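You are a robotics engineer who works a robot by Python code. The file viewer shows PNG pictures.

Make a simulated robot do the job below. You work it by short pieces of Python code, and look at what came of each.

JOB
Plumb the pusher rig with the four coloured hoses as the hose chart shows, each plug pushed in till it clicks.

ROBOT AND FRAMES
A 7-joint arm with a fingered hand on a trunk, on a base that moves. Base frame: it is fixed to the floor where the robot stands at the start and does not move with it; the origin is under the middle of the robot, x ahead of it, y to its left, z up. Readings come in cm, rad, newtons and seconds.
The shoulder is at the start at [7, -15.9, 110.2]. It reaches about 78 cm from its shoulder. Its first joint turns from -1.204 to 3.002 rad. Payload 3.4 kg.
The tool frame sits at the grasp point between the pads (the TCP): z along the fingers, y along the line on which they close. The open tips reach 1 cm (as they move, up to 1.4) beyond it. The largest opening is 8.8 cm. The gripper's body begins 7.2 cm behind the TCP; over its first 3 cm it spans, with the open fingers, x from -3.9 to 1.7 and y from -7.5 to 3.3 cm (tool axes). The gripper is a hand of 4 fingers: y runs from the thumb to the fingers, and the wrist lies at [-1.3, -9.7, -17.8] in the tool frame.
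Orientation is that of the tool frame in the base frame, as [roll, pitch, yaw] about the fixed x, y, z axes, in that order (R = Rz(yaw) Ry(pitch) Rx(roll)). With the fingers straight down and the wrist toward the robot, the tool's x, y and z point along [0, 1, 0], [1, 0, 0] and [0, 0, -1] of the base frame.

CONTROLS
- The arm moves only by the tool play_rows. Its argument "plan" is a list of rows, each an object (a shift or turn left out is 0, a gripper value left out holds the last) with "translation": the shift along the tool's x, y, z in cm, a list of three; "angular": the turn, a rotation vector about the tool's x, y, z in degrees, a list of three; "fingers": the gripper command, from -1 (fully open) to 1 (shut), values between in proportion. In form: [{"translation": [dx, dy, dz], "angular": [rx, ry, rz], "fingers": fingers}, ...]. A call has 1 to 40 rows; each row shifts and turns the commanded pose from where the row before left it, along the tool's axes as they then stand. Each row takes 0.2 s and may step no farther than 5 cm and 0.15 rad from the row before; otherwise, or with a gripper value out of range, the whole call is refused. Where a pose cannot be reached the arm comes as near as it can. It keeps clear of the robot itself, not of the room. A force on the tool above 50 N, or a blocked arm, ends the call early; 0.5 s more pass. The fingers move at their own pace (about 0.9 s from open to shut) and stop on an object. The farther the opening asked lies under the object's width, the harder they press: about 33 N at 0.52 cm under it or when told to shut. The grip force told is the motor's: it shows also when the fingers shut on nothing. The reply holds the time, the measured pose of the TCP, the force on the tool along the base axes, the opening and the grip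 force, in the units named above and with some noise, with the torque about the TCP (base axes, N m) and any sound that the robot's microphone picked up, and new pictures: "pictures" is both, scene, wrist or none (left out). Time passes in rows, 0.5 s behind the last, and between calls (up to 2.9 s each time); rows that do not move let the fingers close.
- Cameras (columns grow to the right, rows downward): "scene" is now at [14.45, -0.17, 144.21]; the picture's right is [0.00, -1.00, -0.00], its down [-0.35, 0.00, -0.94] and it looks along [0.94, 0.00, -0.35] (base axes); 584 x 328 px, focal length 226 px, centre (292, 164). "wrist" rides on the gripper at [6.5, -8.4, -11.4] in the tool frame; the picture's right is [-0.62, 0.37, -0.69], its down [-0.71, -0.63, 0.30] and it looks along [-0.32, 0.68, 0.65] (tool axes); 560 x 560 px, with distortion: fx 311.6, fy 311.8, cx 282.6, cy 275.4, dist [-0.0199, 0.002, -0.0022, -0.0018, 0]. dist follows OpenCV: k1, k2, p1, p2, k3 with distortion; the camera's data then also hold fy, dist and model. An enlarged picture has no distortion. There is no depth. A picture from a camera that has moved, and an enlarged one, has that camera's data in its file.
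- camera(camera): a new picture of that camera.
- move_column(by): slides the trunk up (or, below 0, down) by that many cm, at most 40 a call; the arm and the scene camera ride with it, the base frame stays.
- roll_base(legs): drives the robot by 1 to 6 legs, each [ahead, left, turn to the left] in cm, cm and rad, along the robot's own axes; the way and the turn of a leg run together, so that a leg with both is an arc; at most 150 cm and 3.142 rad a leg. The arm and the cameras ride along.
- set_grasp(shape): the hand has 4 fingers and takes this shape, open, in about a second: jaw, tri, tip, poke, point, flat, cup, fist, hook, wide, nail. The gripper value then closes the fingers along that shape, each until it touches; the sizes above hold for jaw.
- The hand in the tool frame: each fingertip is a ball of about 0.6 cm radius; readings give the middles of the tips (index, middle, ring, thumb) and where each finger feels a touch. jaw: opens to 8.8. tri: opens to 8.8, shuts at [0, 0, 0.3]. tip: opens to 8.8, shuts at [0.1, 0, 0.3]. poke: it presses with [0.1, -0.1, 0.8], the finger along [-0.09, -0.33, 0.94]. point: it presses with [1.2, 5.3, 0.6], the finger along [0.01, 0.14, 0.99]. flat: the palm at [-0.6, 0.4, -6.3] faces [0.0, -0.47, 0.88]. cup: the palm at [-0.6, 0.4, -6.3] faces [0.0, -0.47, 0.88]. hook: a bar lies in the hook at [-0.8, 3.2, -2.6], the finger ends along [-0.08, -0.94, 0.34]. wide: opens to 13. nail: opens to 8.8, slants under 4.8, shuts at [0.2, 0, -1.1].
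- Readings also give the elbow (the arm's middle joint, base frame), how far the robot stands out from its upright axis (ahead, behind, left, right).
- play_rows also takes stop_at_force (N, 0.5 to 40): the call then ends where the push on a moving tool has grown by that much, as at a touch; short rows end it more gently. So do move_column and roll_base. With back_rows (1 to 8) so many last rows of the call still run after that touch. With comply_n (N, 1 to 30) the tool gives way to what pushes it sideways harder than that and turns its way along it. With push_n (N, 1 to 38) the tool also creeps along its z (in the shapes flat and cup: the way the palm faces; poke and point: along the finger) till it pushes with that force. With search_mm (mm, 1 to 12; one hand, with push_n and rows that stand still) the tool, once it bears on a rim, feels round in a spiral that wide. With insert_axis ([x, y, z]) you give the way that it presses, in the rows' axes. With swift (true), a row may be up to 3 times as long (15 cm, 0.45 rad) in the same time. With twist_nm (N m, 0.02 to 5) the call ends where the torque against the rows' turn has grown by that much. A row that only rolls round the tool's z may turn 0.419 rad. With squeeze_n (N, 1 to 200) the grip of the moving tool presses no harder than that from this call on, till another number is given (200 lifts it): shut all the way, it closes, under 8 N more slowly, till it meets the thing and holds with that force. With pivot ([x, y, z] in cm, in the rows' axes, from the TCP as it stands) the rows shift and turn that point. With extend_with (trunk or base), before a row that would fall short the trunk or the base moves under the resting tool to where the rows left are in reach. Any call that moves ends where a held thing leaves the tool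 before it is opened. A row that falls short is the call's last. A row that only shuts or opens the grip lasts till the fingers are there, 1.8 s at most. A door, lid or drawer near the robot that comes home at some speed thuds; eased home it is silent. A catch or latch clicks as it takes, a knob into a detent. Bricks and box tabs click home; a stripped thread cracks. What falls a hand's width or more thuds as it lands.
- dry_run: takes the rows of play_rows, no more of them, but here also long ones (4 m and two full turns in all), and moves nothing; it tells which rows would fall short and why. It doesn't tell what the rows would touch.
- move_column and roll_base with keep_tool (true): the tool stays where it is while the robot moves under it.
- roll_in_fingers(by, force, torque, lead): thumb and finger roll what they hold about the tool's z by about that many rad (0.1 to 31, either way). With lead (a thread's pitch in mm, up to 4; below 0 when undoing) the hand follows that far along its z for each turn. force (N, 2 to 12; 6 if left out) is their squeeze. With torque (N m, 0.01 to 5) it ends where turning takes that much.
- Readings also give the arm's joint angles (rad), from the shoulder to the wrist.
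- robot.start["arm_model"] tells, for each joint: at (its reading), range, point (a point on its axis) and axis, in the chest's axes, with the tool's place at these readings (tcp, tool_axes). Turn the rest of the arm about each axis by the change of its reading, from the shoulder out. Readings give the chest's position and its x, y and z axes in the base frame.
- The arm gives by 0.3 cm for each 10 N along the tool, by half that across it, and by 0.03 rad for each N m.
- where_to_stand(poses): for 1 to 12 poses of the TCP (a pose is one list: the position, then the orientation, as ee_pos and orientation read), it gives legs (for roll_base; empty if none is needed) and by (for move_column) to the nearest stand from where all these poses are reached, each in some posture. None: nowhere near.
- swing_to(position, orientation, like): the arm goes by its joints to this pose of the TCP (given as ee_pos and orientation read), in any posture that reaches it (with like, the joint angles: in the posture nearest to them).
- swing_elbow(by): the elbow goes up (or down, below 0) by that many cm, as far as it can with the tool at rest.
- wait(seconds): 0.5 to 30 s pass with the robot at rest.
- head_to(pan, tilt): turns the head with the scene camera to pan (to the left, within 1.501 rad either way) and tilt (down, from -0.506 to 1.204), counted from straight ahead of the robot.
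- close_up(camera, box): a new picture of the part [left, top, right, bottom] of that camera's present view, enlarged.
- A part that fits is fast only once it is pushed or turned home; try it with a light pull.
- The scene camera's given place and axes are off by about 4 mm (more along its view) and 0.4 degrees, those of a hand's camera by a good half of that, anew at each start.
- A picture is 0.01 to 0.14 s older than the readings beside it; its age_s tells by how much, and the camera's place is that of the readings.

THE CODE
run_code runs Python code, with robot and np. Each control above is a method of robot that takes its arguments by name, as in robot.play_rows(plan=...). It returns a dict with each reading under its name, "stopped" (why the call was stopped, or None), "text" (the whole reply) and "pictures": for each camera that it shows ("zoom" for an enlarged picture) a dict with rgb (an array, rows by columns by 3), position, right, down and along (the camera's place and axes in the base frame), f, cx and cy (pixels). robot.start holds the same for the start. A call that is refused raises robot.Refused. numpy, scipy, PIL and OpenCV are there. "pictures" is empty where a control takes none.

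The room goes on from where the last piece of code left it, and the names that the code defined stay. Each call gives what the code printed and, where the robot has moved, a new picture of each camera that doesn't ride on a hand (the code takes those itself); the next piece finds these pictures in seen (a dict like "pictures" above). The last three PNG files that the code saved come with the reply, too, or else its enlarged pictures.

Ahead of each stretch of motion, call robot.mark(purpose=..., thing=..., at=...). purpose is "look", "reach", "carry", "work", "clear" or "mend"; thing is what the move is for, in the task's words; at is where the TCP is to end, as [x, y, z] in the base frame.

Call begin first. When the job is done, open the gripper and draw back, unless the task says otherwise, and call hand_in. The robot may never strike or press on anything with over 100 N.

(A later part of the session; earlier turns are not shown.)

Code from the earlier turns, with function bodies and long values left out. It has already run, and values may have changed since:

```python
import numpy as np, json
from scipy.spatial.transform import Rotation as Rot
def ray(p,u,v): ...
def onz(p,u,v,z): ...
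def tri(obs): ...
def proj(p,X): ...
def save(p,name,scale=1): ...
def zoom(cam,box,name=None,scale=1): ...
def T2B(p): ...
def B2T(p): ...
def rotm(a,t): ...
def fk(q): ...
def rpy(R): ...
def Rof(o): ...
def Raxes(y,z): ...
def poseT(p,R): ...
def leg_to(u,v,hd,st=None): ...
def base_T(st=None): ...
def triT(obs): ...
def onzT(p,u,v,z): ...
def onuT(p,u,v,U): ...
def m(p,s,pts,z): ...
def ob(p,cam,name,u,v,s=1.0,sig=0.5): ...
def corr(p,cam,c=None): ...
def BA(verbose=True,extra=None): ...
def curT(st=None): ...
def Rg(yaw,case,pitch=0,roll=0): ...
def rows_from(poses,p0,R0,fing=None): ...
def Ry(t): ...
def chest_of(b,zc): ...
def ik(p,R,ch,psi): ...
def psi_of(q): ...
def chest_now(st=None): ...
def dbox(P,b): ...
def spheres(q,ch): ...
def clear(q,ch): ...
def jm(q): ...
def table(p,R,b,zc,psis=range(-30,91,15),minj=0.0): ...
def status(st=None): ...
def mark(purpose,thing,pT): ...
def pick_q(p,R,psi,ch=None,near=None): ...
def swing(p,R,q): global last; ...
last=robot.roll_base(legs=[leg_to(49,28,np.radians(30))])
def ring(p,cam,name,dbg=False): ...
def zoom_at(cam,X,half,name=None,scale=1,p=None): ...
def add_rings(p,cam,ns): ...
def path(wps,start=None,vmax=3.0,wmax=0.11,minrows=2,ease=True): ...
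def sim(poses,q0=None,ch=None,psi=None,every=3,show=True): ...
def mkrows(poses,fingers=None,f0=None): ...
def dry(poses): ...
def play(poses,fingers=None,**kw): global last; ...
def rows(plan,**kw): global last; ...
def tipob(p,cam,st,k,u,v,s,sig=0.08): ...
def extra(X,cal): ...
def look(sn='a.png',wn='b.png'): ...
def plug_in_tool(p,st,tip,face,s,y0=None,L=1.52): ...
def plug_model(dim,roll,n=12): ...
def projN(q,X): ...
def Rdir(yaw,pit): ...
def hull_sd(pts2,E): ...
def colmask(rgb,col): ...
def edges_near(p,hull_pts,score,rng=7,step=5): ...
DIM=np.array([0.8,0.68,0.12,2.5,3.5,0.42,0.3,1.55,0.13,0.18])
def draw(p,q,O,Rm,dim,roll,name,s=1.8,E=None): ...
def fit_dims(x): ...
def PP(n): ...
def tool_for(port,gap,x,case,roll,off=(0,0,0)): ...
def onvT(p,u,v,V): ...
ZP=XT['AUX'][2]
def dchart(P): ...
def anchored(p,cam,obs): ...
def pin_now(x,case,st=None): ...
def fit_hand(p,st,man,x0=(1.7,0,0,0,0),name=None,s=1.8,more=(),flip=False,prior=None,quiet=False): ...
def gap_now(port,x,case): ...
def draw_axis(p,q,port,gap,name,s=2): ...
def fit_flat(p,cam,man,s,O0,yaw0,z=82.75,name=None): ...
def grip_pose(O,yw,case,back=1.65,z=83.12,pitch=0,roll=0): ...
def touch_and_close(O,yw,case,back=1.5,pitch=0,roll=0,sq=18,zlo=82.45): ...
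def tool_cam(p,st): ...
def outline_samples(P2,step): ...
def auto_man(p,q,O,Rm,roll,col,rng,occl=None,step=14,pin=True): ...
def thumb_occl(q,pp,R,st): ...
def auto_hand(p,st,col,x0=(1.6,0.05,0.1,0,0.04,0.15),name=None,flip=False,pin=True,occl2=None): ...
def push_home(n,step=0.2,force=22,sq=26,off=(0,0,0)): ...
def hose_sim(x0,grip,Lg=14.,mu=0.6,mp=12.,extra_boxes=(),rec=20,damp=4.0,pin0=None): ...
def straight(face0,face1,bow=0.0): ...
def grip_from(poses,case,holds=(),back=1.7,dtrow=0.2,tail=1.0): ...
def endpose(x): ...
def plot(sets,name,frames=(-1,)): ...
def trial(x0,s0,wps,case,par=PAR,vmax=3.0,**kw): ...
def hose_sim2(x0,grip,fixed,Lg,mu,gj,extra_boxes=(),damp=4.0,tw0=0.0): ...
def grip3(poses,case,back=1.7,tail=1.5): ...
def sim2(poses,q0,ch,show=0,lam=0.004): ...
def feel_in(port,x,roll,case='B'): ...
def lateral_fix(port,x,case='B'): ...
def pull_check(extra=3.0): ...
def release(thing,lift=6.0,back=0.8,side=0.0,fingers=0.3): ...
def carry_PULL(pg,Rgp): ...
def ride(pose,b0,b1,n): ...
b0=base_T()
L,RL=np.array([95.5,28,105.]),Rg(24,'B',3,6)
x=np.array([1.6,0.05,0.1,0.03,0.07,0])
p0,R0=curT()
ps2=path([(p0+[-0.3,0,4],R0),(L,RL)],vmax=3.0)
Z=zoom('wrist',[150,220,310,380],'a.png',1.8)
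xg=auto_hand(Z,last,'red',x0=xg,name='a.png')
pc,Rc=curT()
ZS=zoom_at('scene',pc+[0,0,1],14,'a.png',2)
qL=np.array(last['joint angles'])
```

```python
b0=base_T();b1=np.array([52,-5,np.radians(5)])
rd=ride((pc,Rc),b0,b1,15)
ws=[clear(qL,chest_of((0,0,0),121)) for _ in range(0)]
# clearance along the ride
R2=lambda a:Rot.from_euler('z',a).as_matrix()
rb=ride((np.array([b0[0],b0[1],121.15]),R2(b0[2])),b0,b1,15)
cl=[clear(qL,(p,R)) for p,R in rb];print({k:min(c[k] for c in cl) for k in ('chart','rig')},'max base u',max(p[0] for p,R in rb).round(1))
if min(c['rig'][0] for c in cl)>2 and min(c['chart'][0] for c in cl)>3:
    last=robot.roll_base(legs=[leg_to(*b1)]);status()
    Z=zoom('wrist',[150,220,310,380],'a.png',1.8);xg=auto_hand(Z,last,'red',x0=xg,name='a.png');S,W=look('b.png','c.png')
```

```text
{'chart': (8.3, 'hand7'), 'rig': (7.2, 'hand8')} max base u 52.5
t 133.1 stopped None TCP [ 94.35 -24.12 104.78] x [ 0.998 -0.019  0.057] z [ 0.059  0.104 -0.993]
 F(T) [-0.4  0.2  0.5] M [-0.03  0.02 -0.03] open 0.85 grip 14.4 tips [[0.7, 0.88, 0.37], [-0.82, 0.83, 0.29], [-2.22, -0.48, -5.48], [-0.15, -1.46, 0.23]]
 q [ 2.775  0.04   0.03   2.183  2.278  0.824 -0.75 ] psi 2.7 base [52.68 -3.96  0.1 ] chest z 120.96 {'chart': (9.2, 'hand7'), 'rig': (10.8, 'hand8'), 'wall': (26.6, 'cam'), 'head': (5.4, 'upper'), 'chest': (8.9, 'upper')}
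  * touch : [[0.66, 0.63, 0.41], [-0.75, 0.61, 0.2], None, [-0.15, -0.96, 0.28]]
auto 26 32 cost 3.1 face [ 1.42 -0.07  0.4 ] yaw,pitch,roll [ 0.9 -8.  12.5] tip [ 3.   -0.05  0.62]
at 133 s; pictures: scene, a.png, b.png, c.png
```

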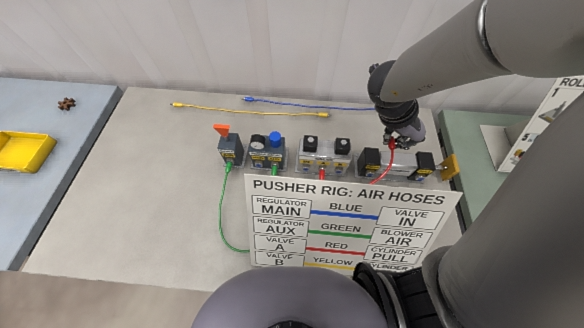

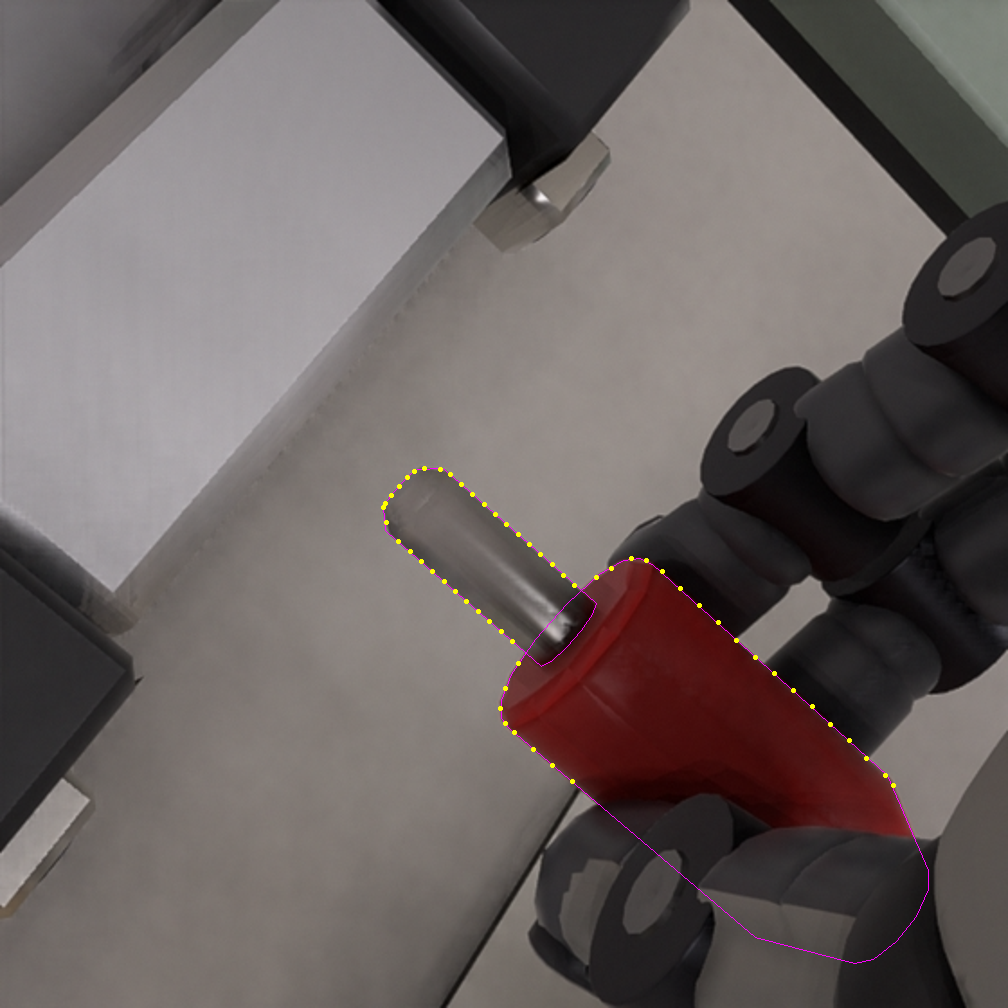

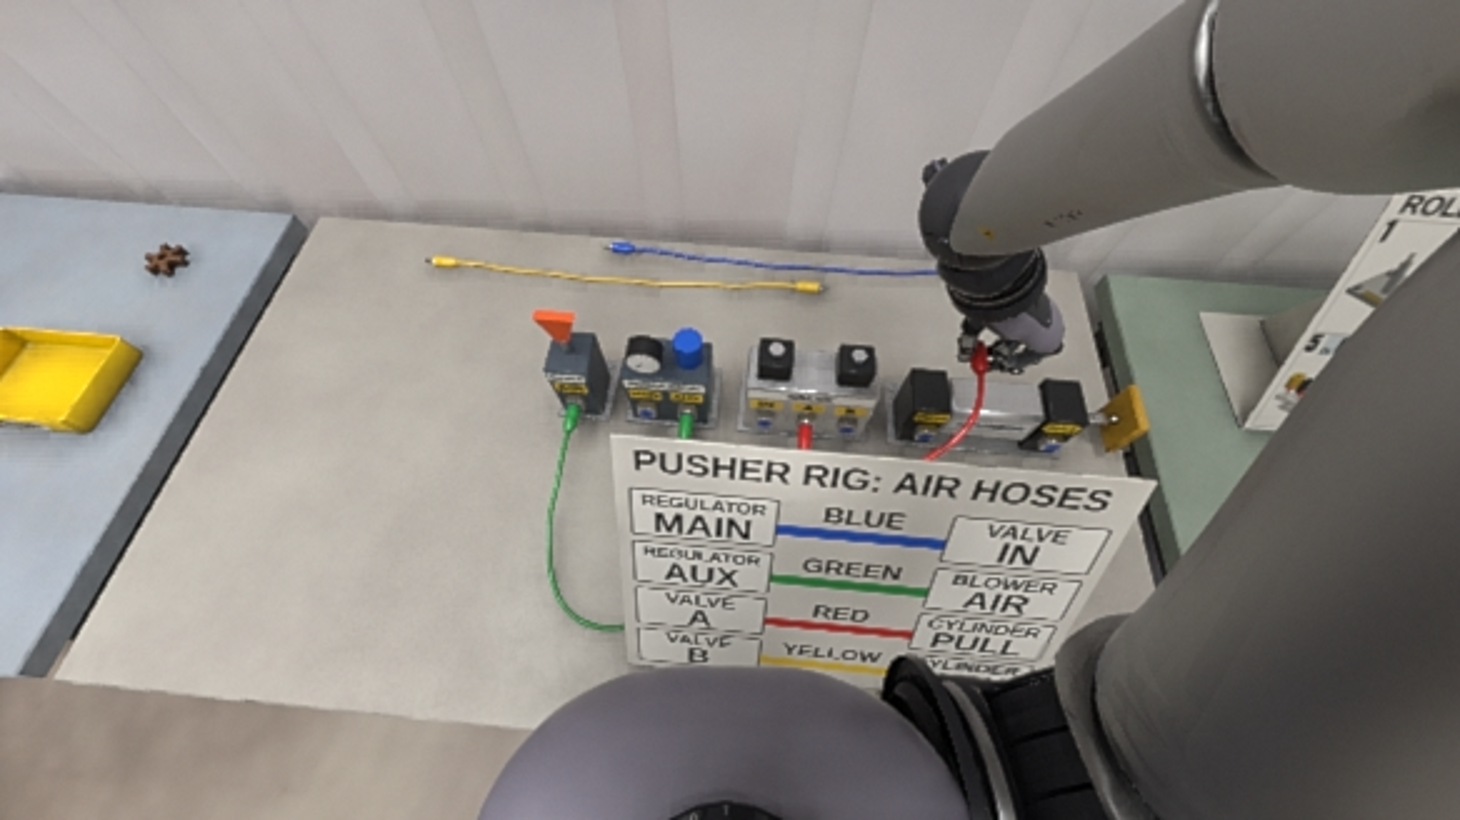

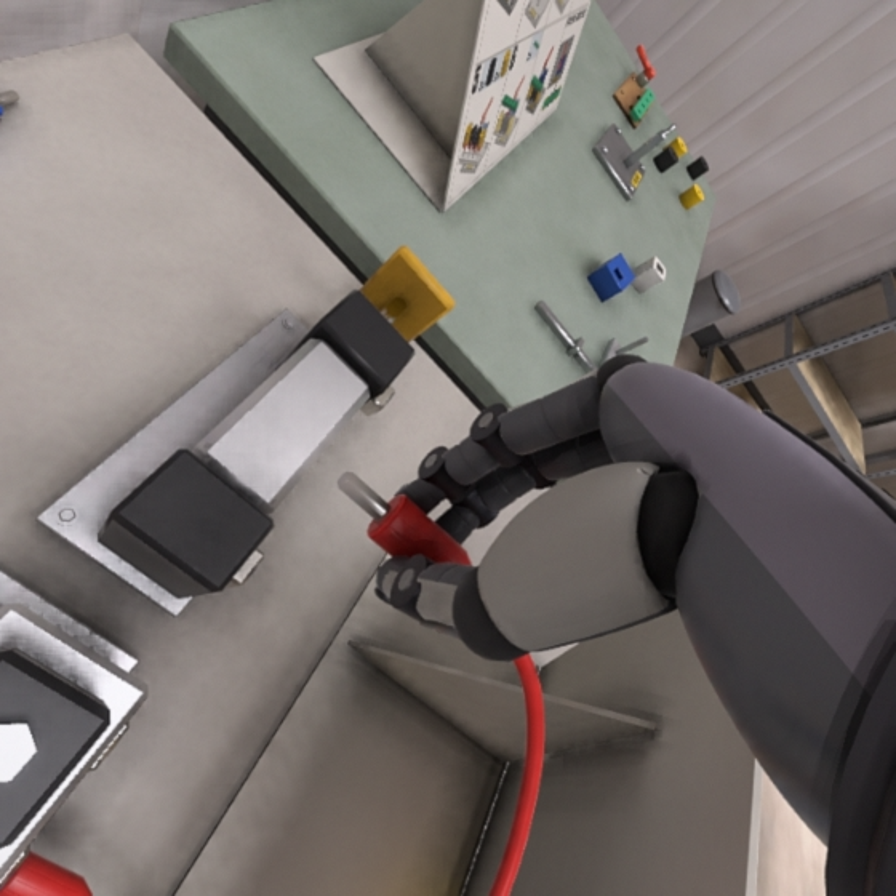

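```python
Z1=zoom_at('scene',(PP('PULL')+PP('PUSH'))/2,22,'a.png',2);Z2=zoom_at('scene',(PP('MAIN')+PP('B'))/2,30,'b.png',2)
for Zp,names in ((Z1,['PUSH','PULL']),(Z2,['MAIN','IN','B'])):
    q=corr(Zp,'s')
    for n in names:
        r=ring(Zp,'s',n);c=proj(q,T2B(PP(n)));sc=np.linalg.norm(T2B(PP(n))-q['position'])/q['f']
        print(n,PP(n).round(2),'pred',c.round(1),'seen',None if r is None else (r[0].round(1),round(r[2],2),((r[0]-c)*sc).round(2)))
qL=np.array(last['joint angles']);ch=chest_now()
xg=np.array([1.4,-0.15,0.33,0.005,np.radians(-7),0.21])
for roll in (26,30,34):
    ps3=path([((93.5,-34,101.5),Rg(0,'B',3,roll*0.6)),((91.5,-39.3,94),Rg(0,'B',3,roll)),tool_for('PULL',3.0,xg,'B',roll,(0,0,0.3))])
    qs3,w=sim2(ps3+[tool_for('PULL',g,xg,'B',roll) for g in (2,1,-0.4)],qL,ch,lam=0.02);print(roll,len(ps3),w,qs3[-1].round(2),'min q6',min(q[5] for q in qs3).round(2))
```

```text
PUSH [ 94.37 -24.63  86.95] pred [104.7 148.1] seen (array([105.8, 148.6]), 0.94, array([0.05, 0.02]))
PULL [ 94.45 -39.6   86.95] pred [481.1 179.8] seen (array([482.4, 180.2]), 0.95, array([0.06, 0.02]))
MAIN [94.18  9.31 86.95] pred [ 74.7 145.5] seen (array([ 74.6, 145.8]), 0.94, array([-0.01,  0.01]))
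IN [94.26 -5.18 86.95] pred [332.3 167.1] seen (array([332.4, 167. ]), 0.88, array([ 0.01, -0.  ]))
B [ 94.32 -15.18  86.95] pred [512.2 182.3] seen (array([512.2, 182.2]), 0.88, array([ 0.  , -0.01]))
26 11 {'chart': (1.6, 'fore', 10), 'rig': (1.6, 'hand8', 13), 'wall': (26.8, 'cam', 0), 'head': (6.2, 'upper', 0), 'chest': (9.4, 'upper', 0), 'jm': (0.17, 1, 1), '-step': (-0.17, '', 9)} [ 2.34  0.62 -0.41  1.92  1.85  0.19 -0.89] min q6 -0.06
30 11 {'chart': (2.6, 'fore', 10), 'rig': (1.6, 'hand8', 13), 'wall': (26.8, 'cam', 0), 'head': (6.2, 'upper', 0), 'chest': (9.4, 'upper', 0), 'jm': (0.16, 1, 2), '-step': (-0.15, '', 8)} [ 2.35  0.64 -0.43  1.89  2.35  0.17 -1.41] min q6 0.06
34 11 {'chart': (3.7, 'fore', 10), 'rig': (1.6, 'hand8', 13), 'wall': (26.8, 'cam', 0), 'head': (6.2, 'upper', 0), 'chest': (9.4, 'upper', 0), 'jm': (0.13, 1, 4), '-step': (-0.12, '', 5)} [ 2.45  0.84 -0.39  1.85  2.13  0.31 -1.33] min q6 0.22
at 133 s; pictures: a.png, b.png
```

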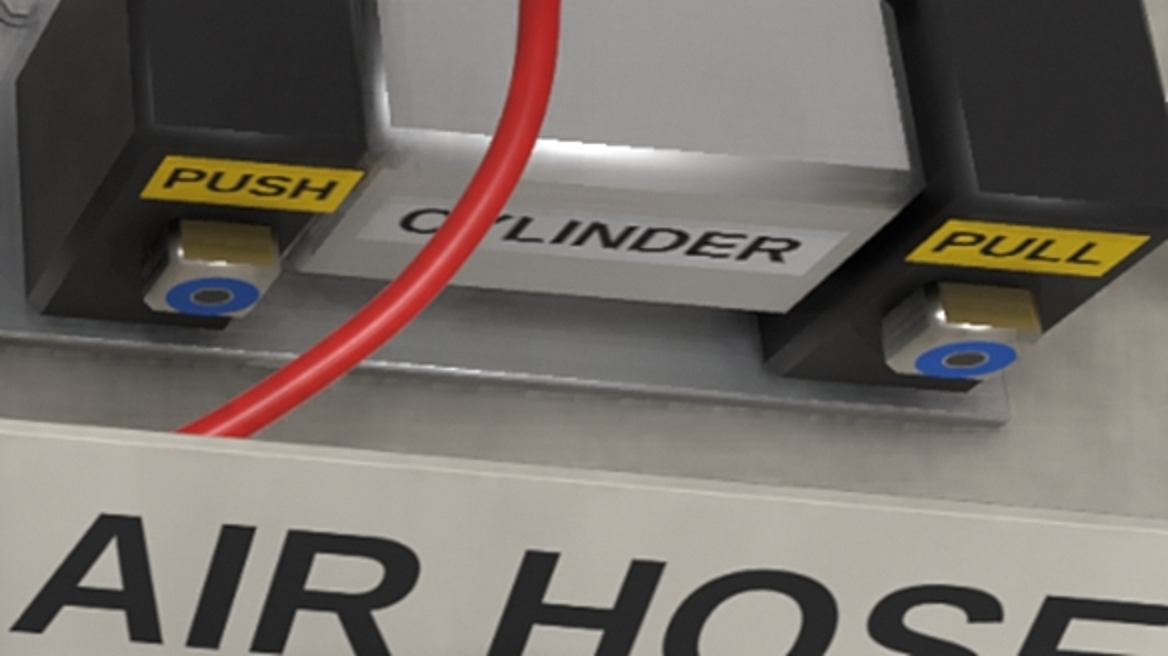

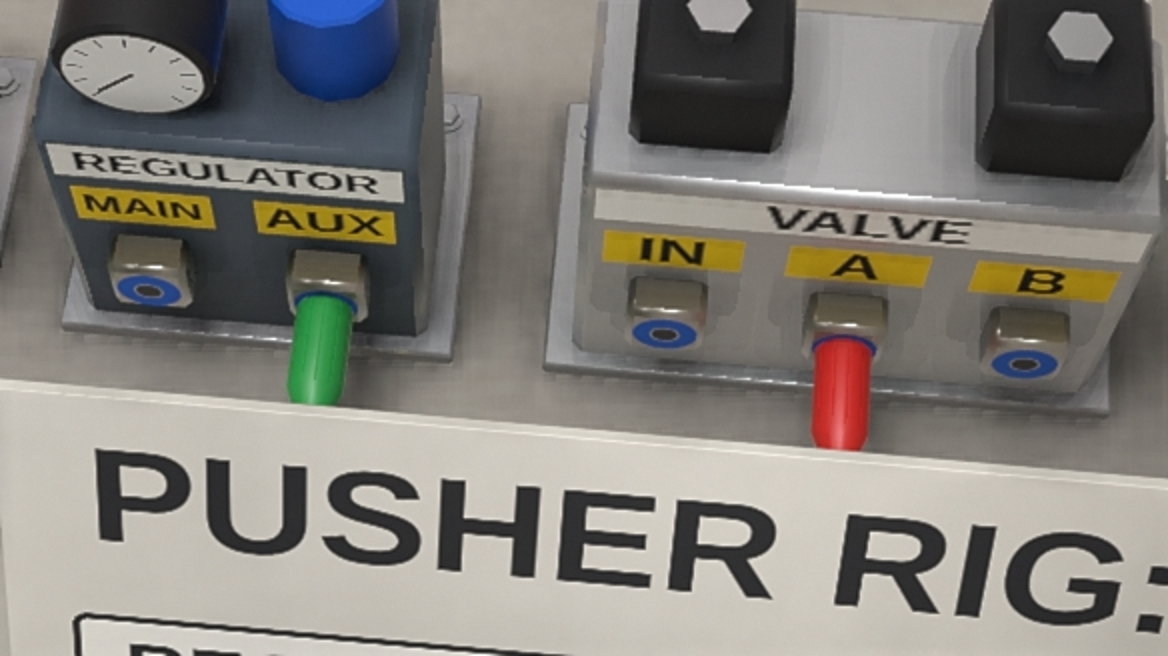

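```python
roll=34
ps3=path([((93.5,-34,100.5),Rg(0,'B',3,roll*0.6)),((91.3,-39.3,93.5),Rg(0,'B',3,roll)),tool_for('PULL',3.0,xg,'B',roll,(0,0,0.3))],vmax=2.8)
qs3,w=sim2(ps3,qL,ch,lam=0.02);print(len(ps3),w);dry(ps3)
mark('carry','red hose, second plug',tool_for('PULL',0,xg,'B',roll)[0])
play(ps3)
Z=zoom('wrist',[150,220,310,380],'a.png',1.8);xa=auto_hand(Z,last,'red',x0=xg,name='b.png');S,W=look('c.png',None)
```

```text
11 {'chart': (3.7, 'fore', 10), 'rig': (4.4, 'hand9', 8), 'wall': (26.8, 'cam', 0), 'head': (6.2, 'upper', 0), 'chest': (9.4, 'upper', 0), 'jm': (0.15, 1, 6), '-step': (-0.12, '', 5)}
dry: every row is in reach
t 135.8 stopped None TCP [ 90.1  -39.74  87.22] x [ 0.993 -0.055  0.1  ] z [ 0.114  0.555 -0.824]
 F(T) [-0.3  0.3 -0.1] M [-0.01 -0.01 -0.01] open 0.86 grip 13.8 tips [[0.7, 0.88, 0.37], [-0.82, 0.83, 0.29], [-2.22, -0.48, -5.48], [-0.09, -1.36, 0.19]]
 q [ 2.553  0.857 -0.501  1.967  1.927  0.272 -1.175] psi 17.9 base [52.68 -3.97  0.1 ] chest z 120.98 {'chart': (3.6, 'fore'), 'rig': (4.9, 'hand9'), 'wall': (32.0, 'cam'), 'head': (14.0, 'upper'), 'chest': (14.5, 'upper')}
  * touch : [[0.64, 0.62, 0.23], [-0.83, 0.47, 0.23], None, [-0.03, -0.9, 0.16]]
  * joints allow a turn about the tool's z of : [3.316, -3.665]
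auto 24 33 cost 9.4 face [ 1.36 -0.24  0.32] yaw,pitch,roll [-0.9 -1.9 10.7] tip [ 2.96 -0.26  0.37]
at 136 s; pictures: scene, a.png, b.png, c.png
```

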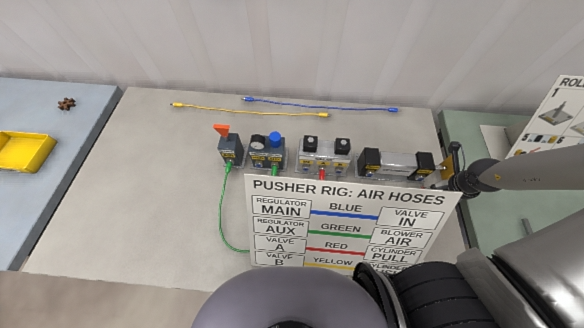

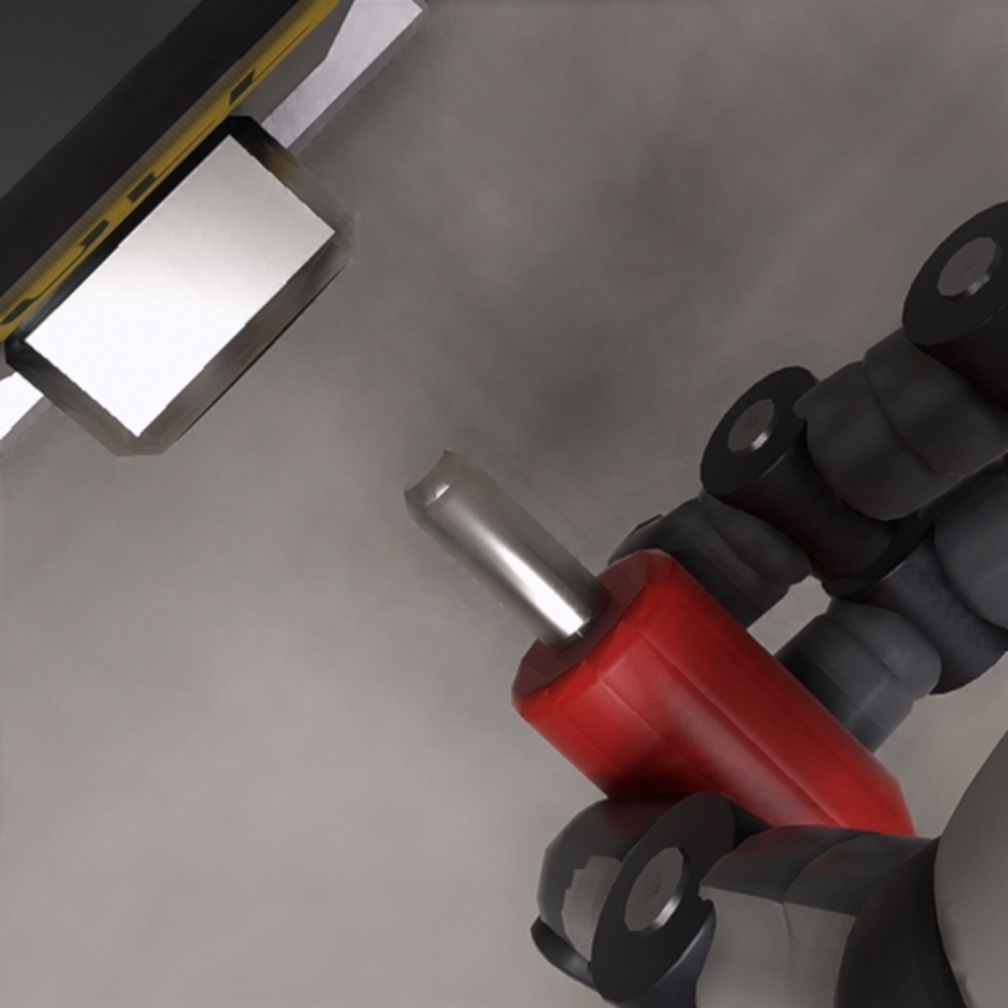

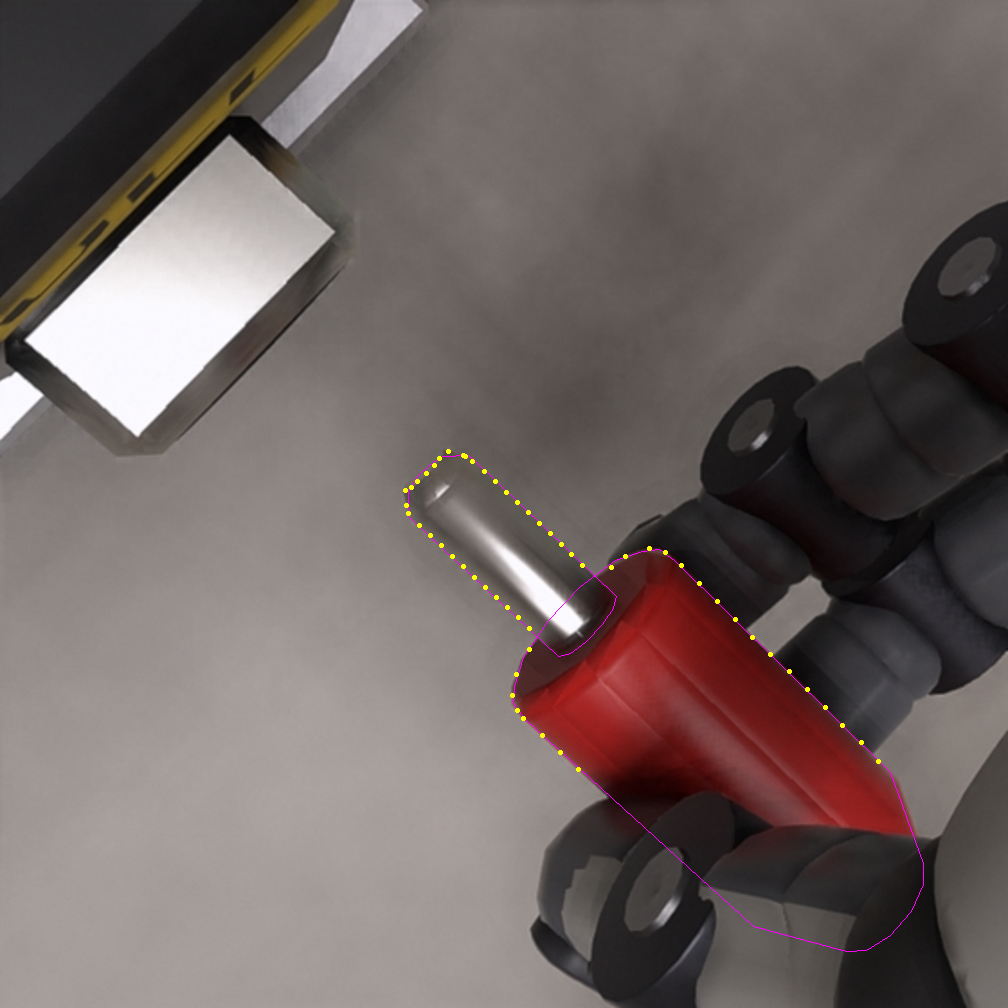

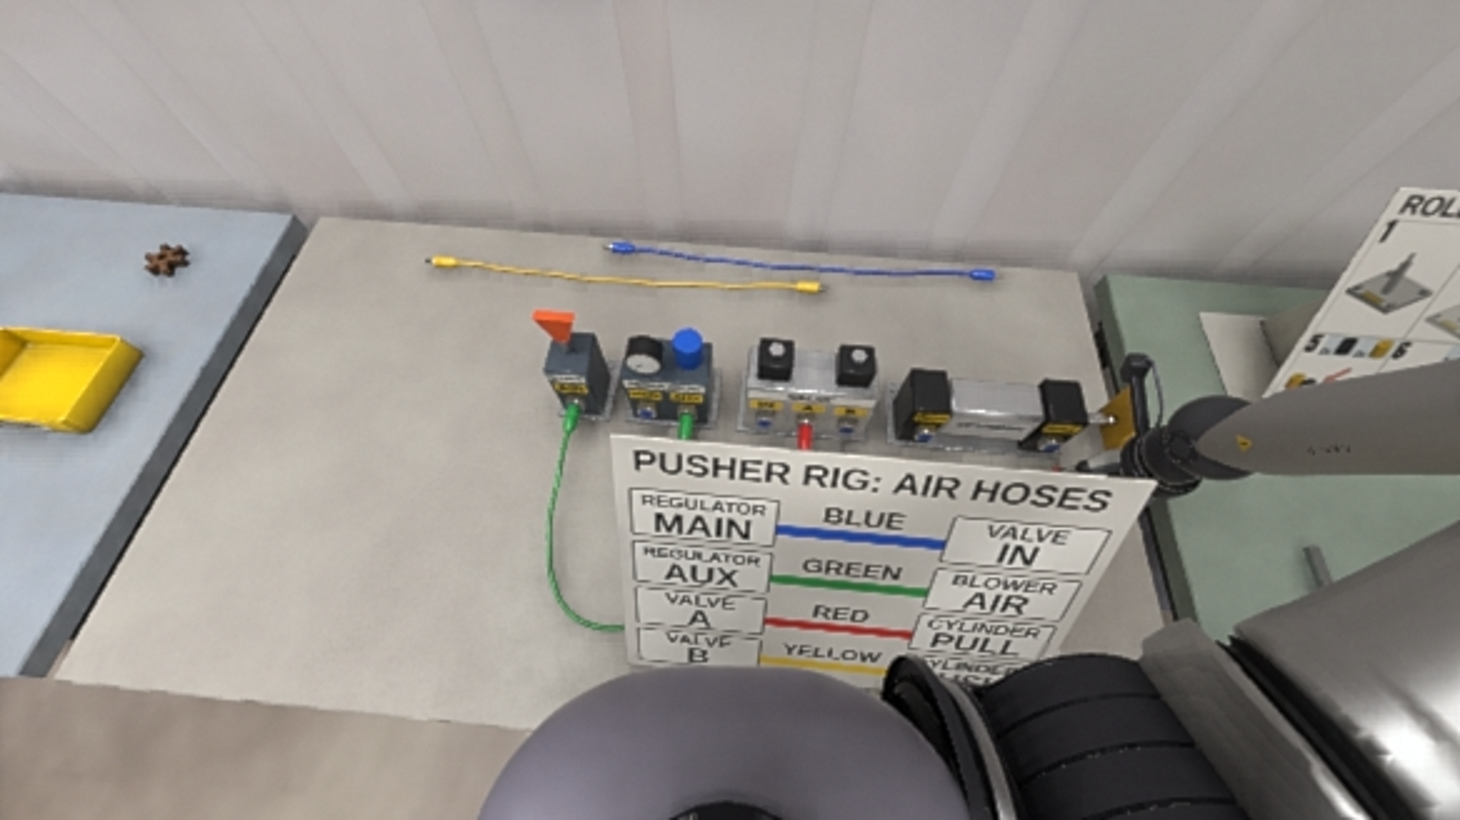

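```python
q=corr(Z,'w');cs=m(q,1.8,{'L':(138,436),'R':(334,233),'Lb':(25,342),'Rb':(230,135)},ZP+1.2);print({k:v.round(2) for k,v in cs.items()},'mid',((cs['L']+cs['R'])/2-PP('PULL')).round(2))
sl=[(513,694),(518,712),(560,752),(600,790),(520,668),(650,549),(668,554),(720,605),(800,684),(880,762),(895,780),(905,808),(630,554)]
pn=[(405,491),(408,512),(450,555),(500,602),(447,450),(465,456),(520,505),(570,552),(425,473)]
xm=fit_hand(Z,last,(sl,pn))
ZS=zoom_at('scene',PP('PULL')+[-1.5,0,0],10,'a.png',2);pc,Rc=curT()
draw(ZS,corr(ZS,'s'),pc+Rc@xa[:3],Rc@Rdir(xa[3],xa[4]),DIM,xa[5],'b.png',2)
r=ring(ZS,'s','PULL');print(r)
gap_now('PULL',xa,'B');gap_now('PULL',xm,'B')
```

```text
{'L': array([ 94.72, -38.46,  88.15]), 'R': array([ 94.73, -40.24,  88.15]), 'Lb': array([ 95.61, -38.44,  88.15]), 'Rb': array([ 95.62, -40.24,  88.15])} mid [0.27 0.26 1.2 ]
cost 9.8 face [ 1.35 -0.18  0.39] yaw,pitch,roll [ 0.2 -3.6  5.3] tip [ 2.94 -0.17  0.49] offs [-0.  0.]
sd [0.04 0.07 0.1  1.21 1.71 2.72]
(array([281.87000373,  90.60814838]), array([281.08020266, 101.8162989 ]), 0.956133518354164)
 face-port [-2.96  0.16  0.27] dir [ 0.996 -0.024  0.082] tip lateral [0.12 0.4 ]
 face-port [-2.97  0.15  0.18] dir [ 0.999 -0.023  0.046] tip lateral [0.11 0.26]
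at 136 s; pictures: a.png, b.png
```

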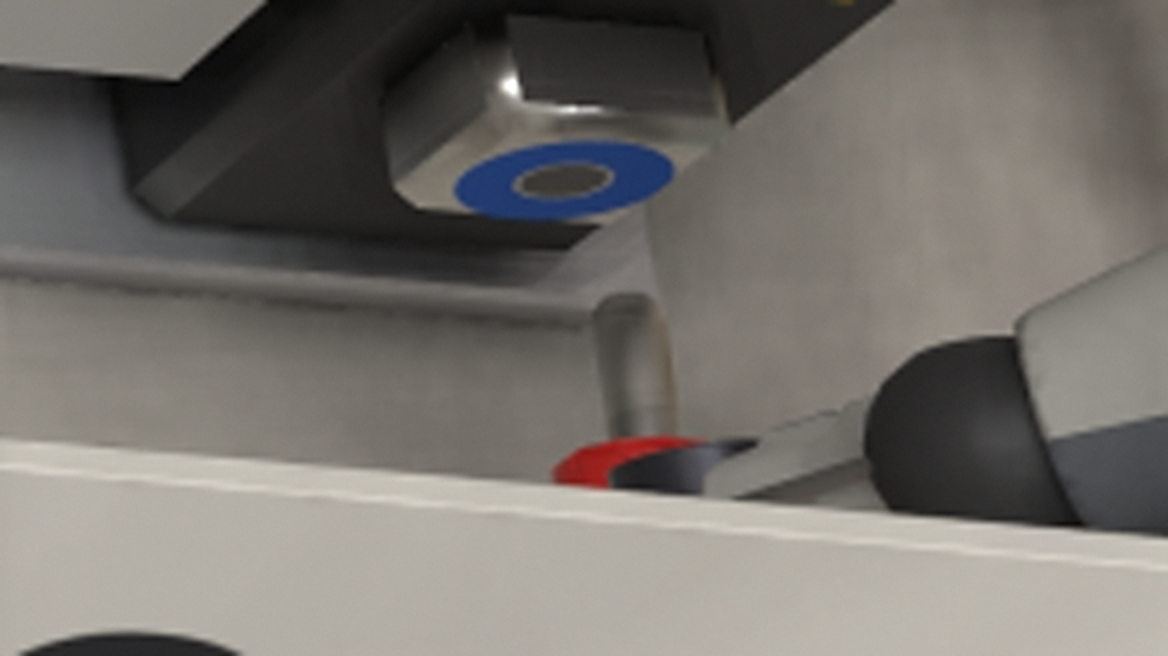

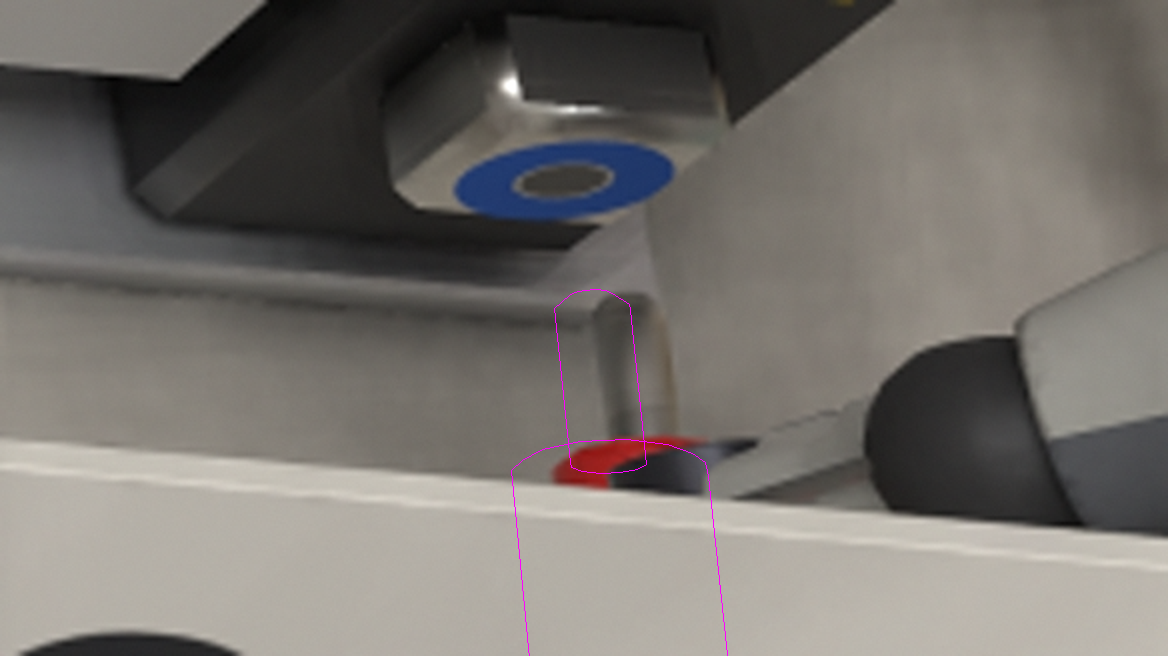

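```python
print('cmd',ps3[-1][0].round(2),'read',curT()[0].round(2))
res=[]
for i in range(3):
    Zi=zoom('wrist',[150,220,310,380]);q=corr(Zi,'w');cs=m(q,1.8,{'L':(138,436),'R':(334,233)},ZP+1.2)
    ZSi=zoom_at('scene',PP('PULL')+[-1.5,0,0],10);r=ring(ZSi,'s','PULL')
    print(((cs['L']+cs['R'])/2-PP('PULL')).round(2),(r[0]-r[1]).round(1),B2T(Zi['position']).round(2),B2T(ZSi['position']).round(2))
Pw=PP('PULL')+[0.05,0.26,0]
qs_=corr(ZS,'s');r=ring(ZS,'s','PULL');d=r[0]-proj(qs_,T2B(Pw));qs_['cx']+=d[0];qs_['cy']+=d[1]
pnS=[(593,310),(598,360),(606,425),(612,295),(640,293),(662,312),(670,365),(677,425)];slS=[(554,476),(572,453),(610,440),(660,436)]
xj=fit_hand(Z,last,(sl,pn),more=[(qs_,pc,Rc,(slS,pnS),2)])
O,d,t=pin_now(xj,'B');print('face',(O-Pw).round(2),'tip',(t-Pw).round(2),d.round(3))
```

```text
cmd [ 90.02 -39.85  87.29] read [ 90.1  -39.74  87.22]
[0.27 0.26 1.2 ] [  0.7 -11.2] [ 95.12 -39.33 101.94] [ 63.93  -3.36 148.97]
[0.27 0.26 1.2 ] [  0.8 -11.2] [ 95.12 -39.33 101.94] [ 63.93  -3.36 148.97]
[0.27 0.26 1.2 ] [  0.8 -11.2] [ 95.12 -39.33 101.94] [ 63.93  -3.36 148.97]
cost 16.7 face [ 1.36 -0.2   0.36] yaw,pitch,roll [ 1.  -4.4 11.4] tip [ 2.96 -0.18  0.48] offs [-0.    0.01  0.06 -0.1 ]
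sd [0.02 0.04 0.05 0.51 0.61 2.93]
face [-3.   -0.11  0.22] tip [-1.4  -0.15  0.27] [ 0.999 -0.027  0.027]
at 136 s; pictures: 292_zoom.png, 293_zoom.png, 295_zoom.png
```

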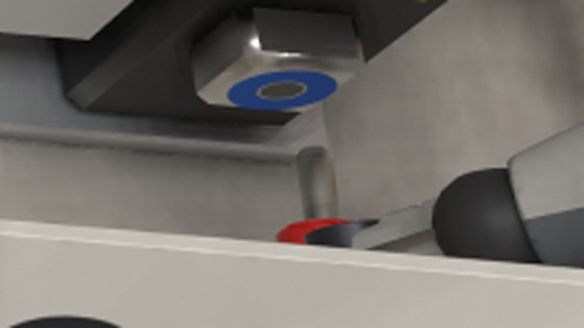

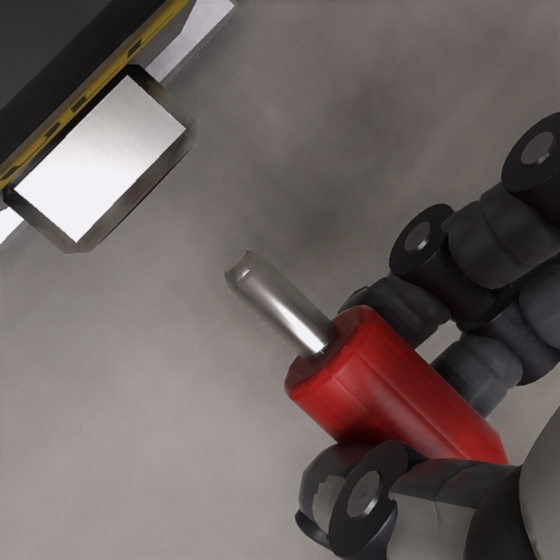

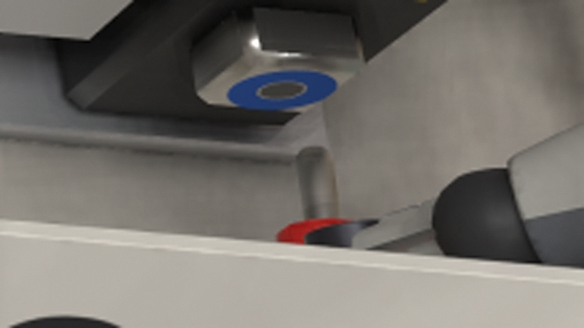

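```python
_PP0=PP
def PP(n): return _PP0(n) if isinstance(n,str) else np.array(n,float)
mark('work','red hose plug into cylinder PULL',tool_for(Pw,0,xj,'B',roll)[0])
g=feel_in(Pw,xj,roll);print('gap',g)
Z=zoom('wrist',[150,220,310,380],'a.png',1.8);ZS=zoom_at('scene',PP('PULL')+[-1.5,0,0],10,'b.png',2)
```

```text
{'chart': (4.1, 'fore', 0), 'rig': (1.3, 'hand8', 9), 'wall': (28.0, 'cam', 9), 'head': (14.0, 'upper', 0), 'chest': (14.4, 'upper', 8), 'jm': (0.42, 1, 0), '-step': (-0.06, '', 0)}
t 137.7 stopped stopped in row 7: the force on the tool changed by as much as was asked; the commanded pose now lies on the row's line, as far along as the tool got TCP [ 91.46 -39.72  87.1 ] x [ 0.997 -0.027  0.078] z [ 0.079  0.557 -0.826]
 F(T) [-3.3 -0.4 -0.6] M [-0.   -0.01 -0.04] open 0.84 grip 14.2 tips [[0.7, 0.88, 0.37], [-0.82, 0.76, 0.31], [-2.22, -0.48, -5.48], [-0.09, -1.36, 0.19]]
 q [ 2.529  0.902 -0.419  1.901  1.958  0.37  -1.243] psi 22.2 base [52.68 -3.97  0.1 ] chest z 121.06 {'chart': (4.4, 'fore'), 'rig': (3.6, 'hand8'), 'wall': (30.3, 'cam'), 'head': (14.0, 'upper'), 'chest': (14.6, 'upper')}
  * touch : [[0.7, 0.61, 0.17], [-0.86, 0.52, 0.25], None, [-0.11, -1.06, 0.21]]
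  * joints allow a turn about the tool's z of : [3.491, -3.491]
  * stopped in row 7 : the force on the tool changed by as much as was asked; the commanded pose now lies on the row's line, as far along as the tool got
 face-port [-1.66 -0.04  0.07] dir [1.    0.002 0.005] tip lateral [-0.04  0.08]
gap 1.6550373698974852
at 138 s; pictures: scene, a.png, b.png
```

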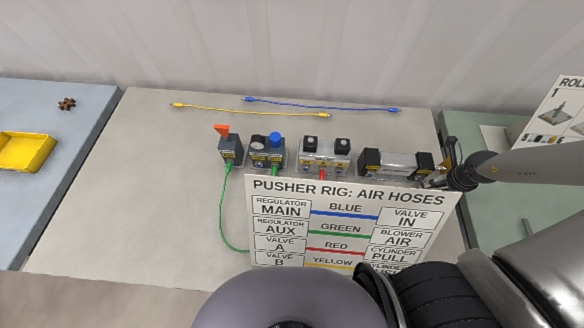

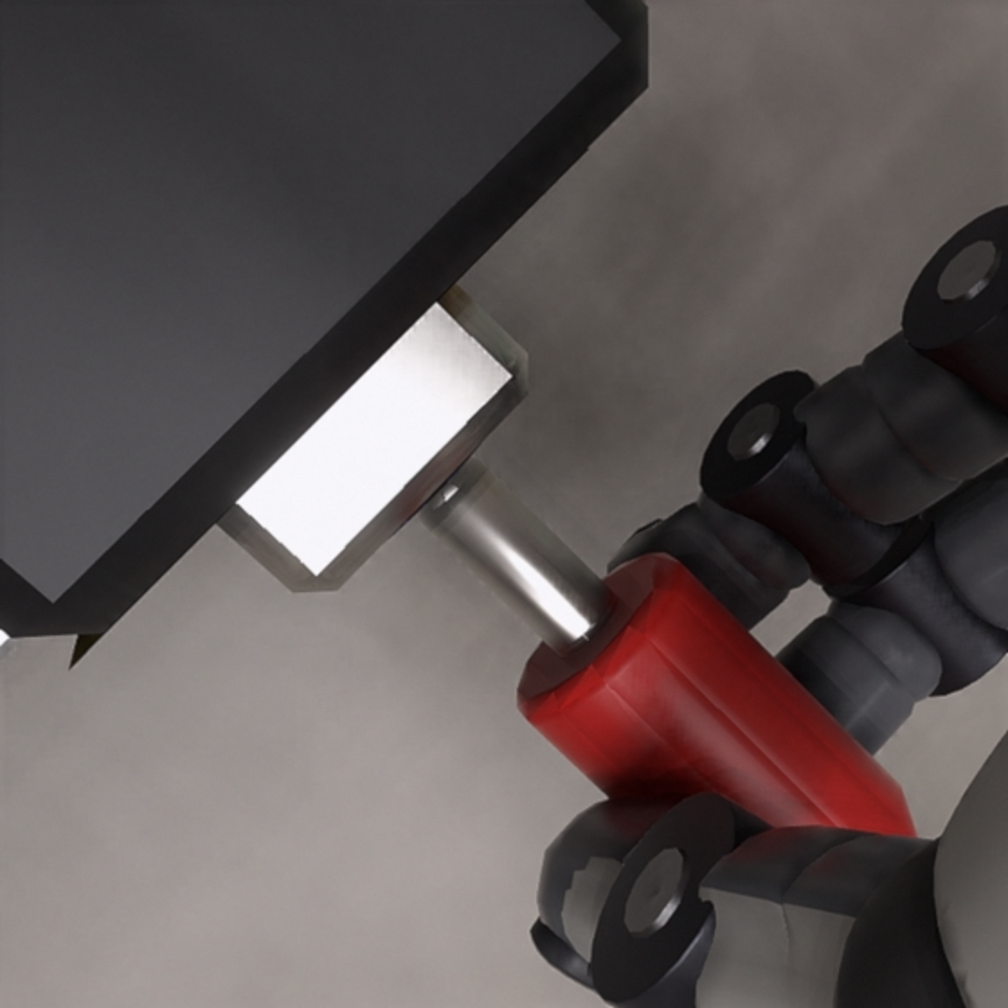

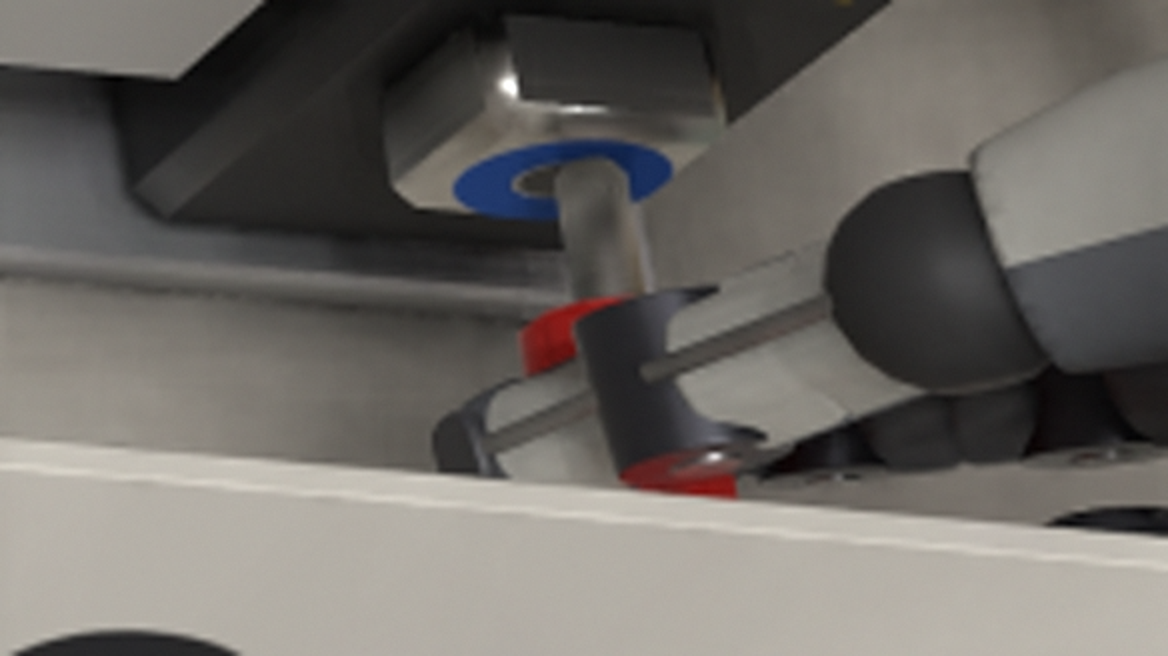

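```python
q=corr(Z,'w');cs=m(q,1.8,{'L':(317,576),'R':(511,377)},ZP+1.2);Pw2=(cs['L']+cs['R'])/2-[0.22,0,1.2];print('port in reading frame',(Pw2-PP('PULL')).round(2))
qs_=corr(ZS,'s');d=np.array([563,181])/2-proj(qs_,T2B(Pw2));qs_['cx']+=d[0];qs_['cy']+=d[1]
print('tip on face (scene)',(onuT(qs_,591/2,171/2,Pw2[0])-Pw2).round(2))
sl=[(517,695),(523,715),(563,753),(604,794),(523,670),(655,552),(675,557),(725,608),(800,683),(880,762),(895,780),(905,806),(632,557)]
pn=[(421,512),(432,528),(470,566),(515,612),(487,468),(530,510),(580,560),(472,459)]
pnS=[(555,182),(562,240),(571,296),(570,161),(598,156),(622,168),(640,225),(655,285)];slS=[(520,338),(523,365),(540,316),(580,300),(620,296)]
pc,Rc=curT()
xj=fit_hand(Z,last,(sl,pn),more=[(qs_,pc,Rc,(slS,pnS),2)],name='a.png')
O,d,t=pin_now(xj,'B');print('face',(O-Pw2).round(2),'tip',(t-Pw2).round(2),d.round(3))
draw(ZS,qs_,O,Rc@Rdir(xj[3],xj[4]),DIM,xj[5],'b.png',2)
```

```text
port in reading frame [-0.03 -0.09  0.  ]
tip on face (scene) [ 0.   -0.12  0.26]
cost 24.2 face [1.33 0.06 0.03] yaw,pitch,roll [ 0.9 -3.3 32.1] tip [2.92 0.09 0.13] offs [ 0.    0.    0.04 -0.12]
sd [0.02 0.04 0.05 0.46 0.57 1.93]
face [-1.63 -0.09  0.19] tip [-0.03 -0.1   0.22] [ 1.    -0.008  0.022]
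at 138 s; pictures: a.png, b.png
```

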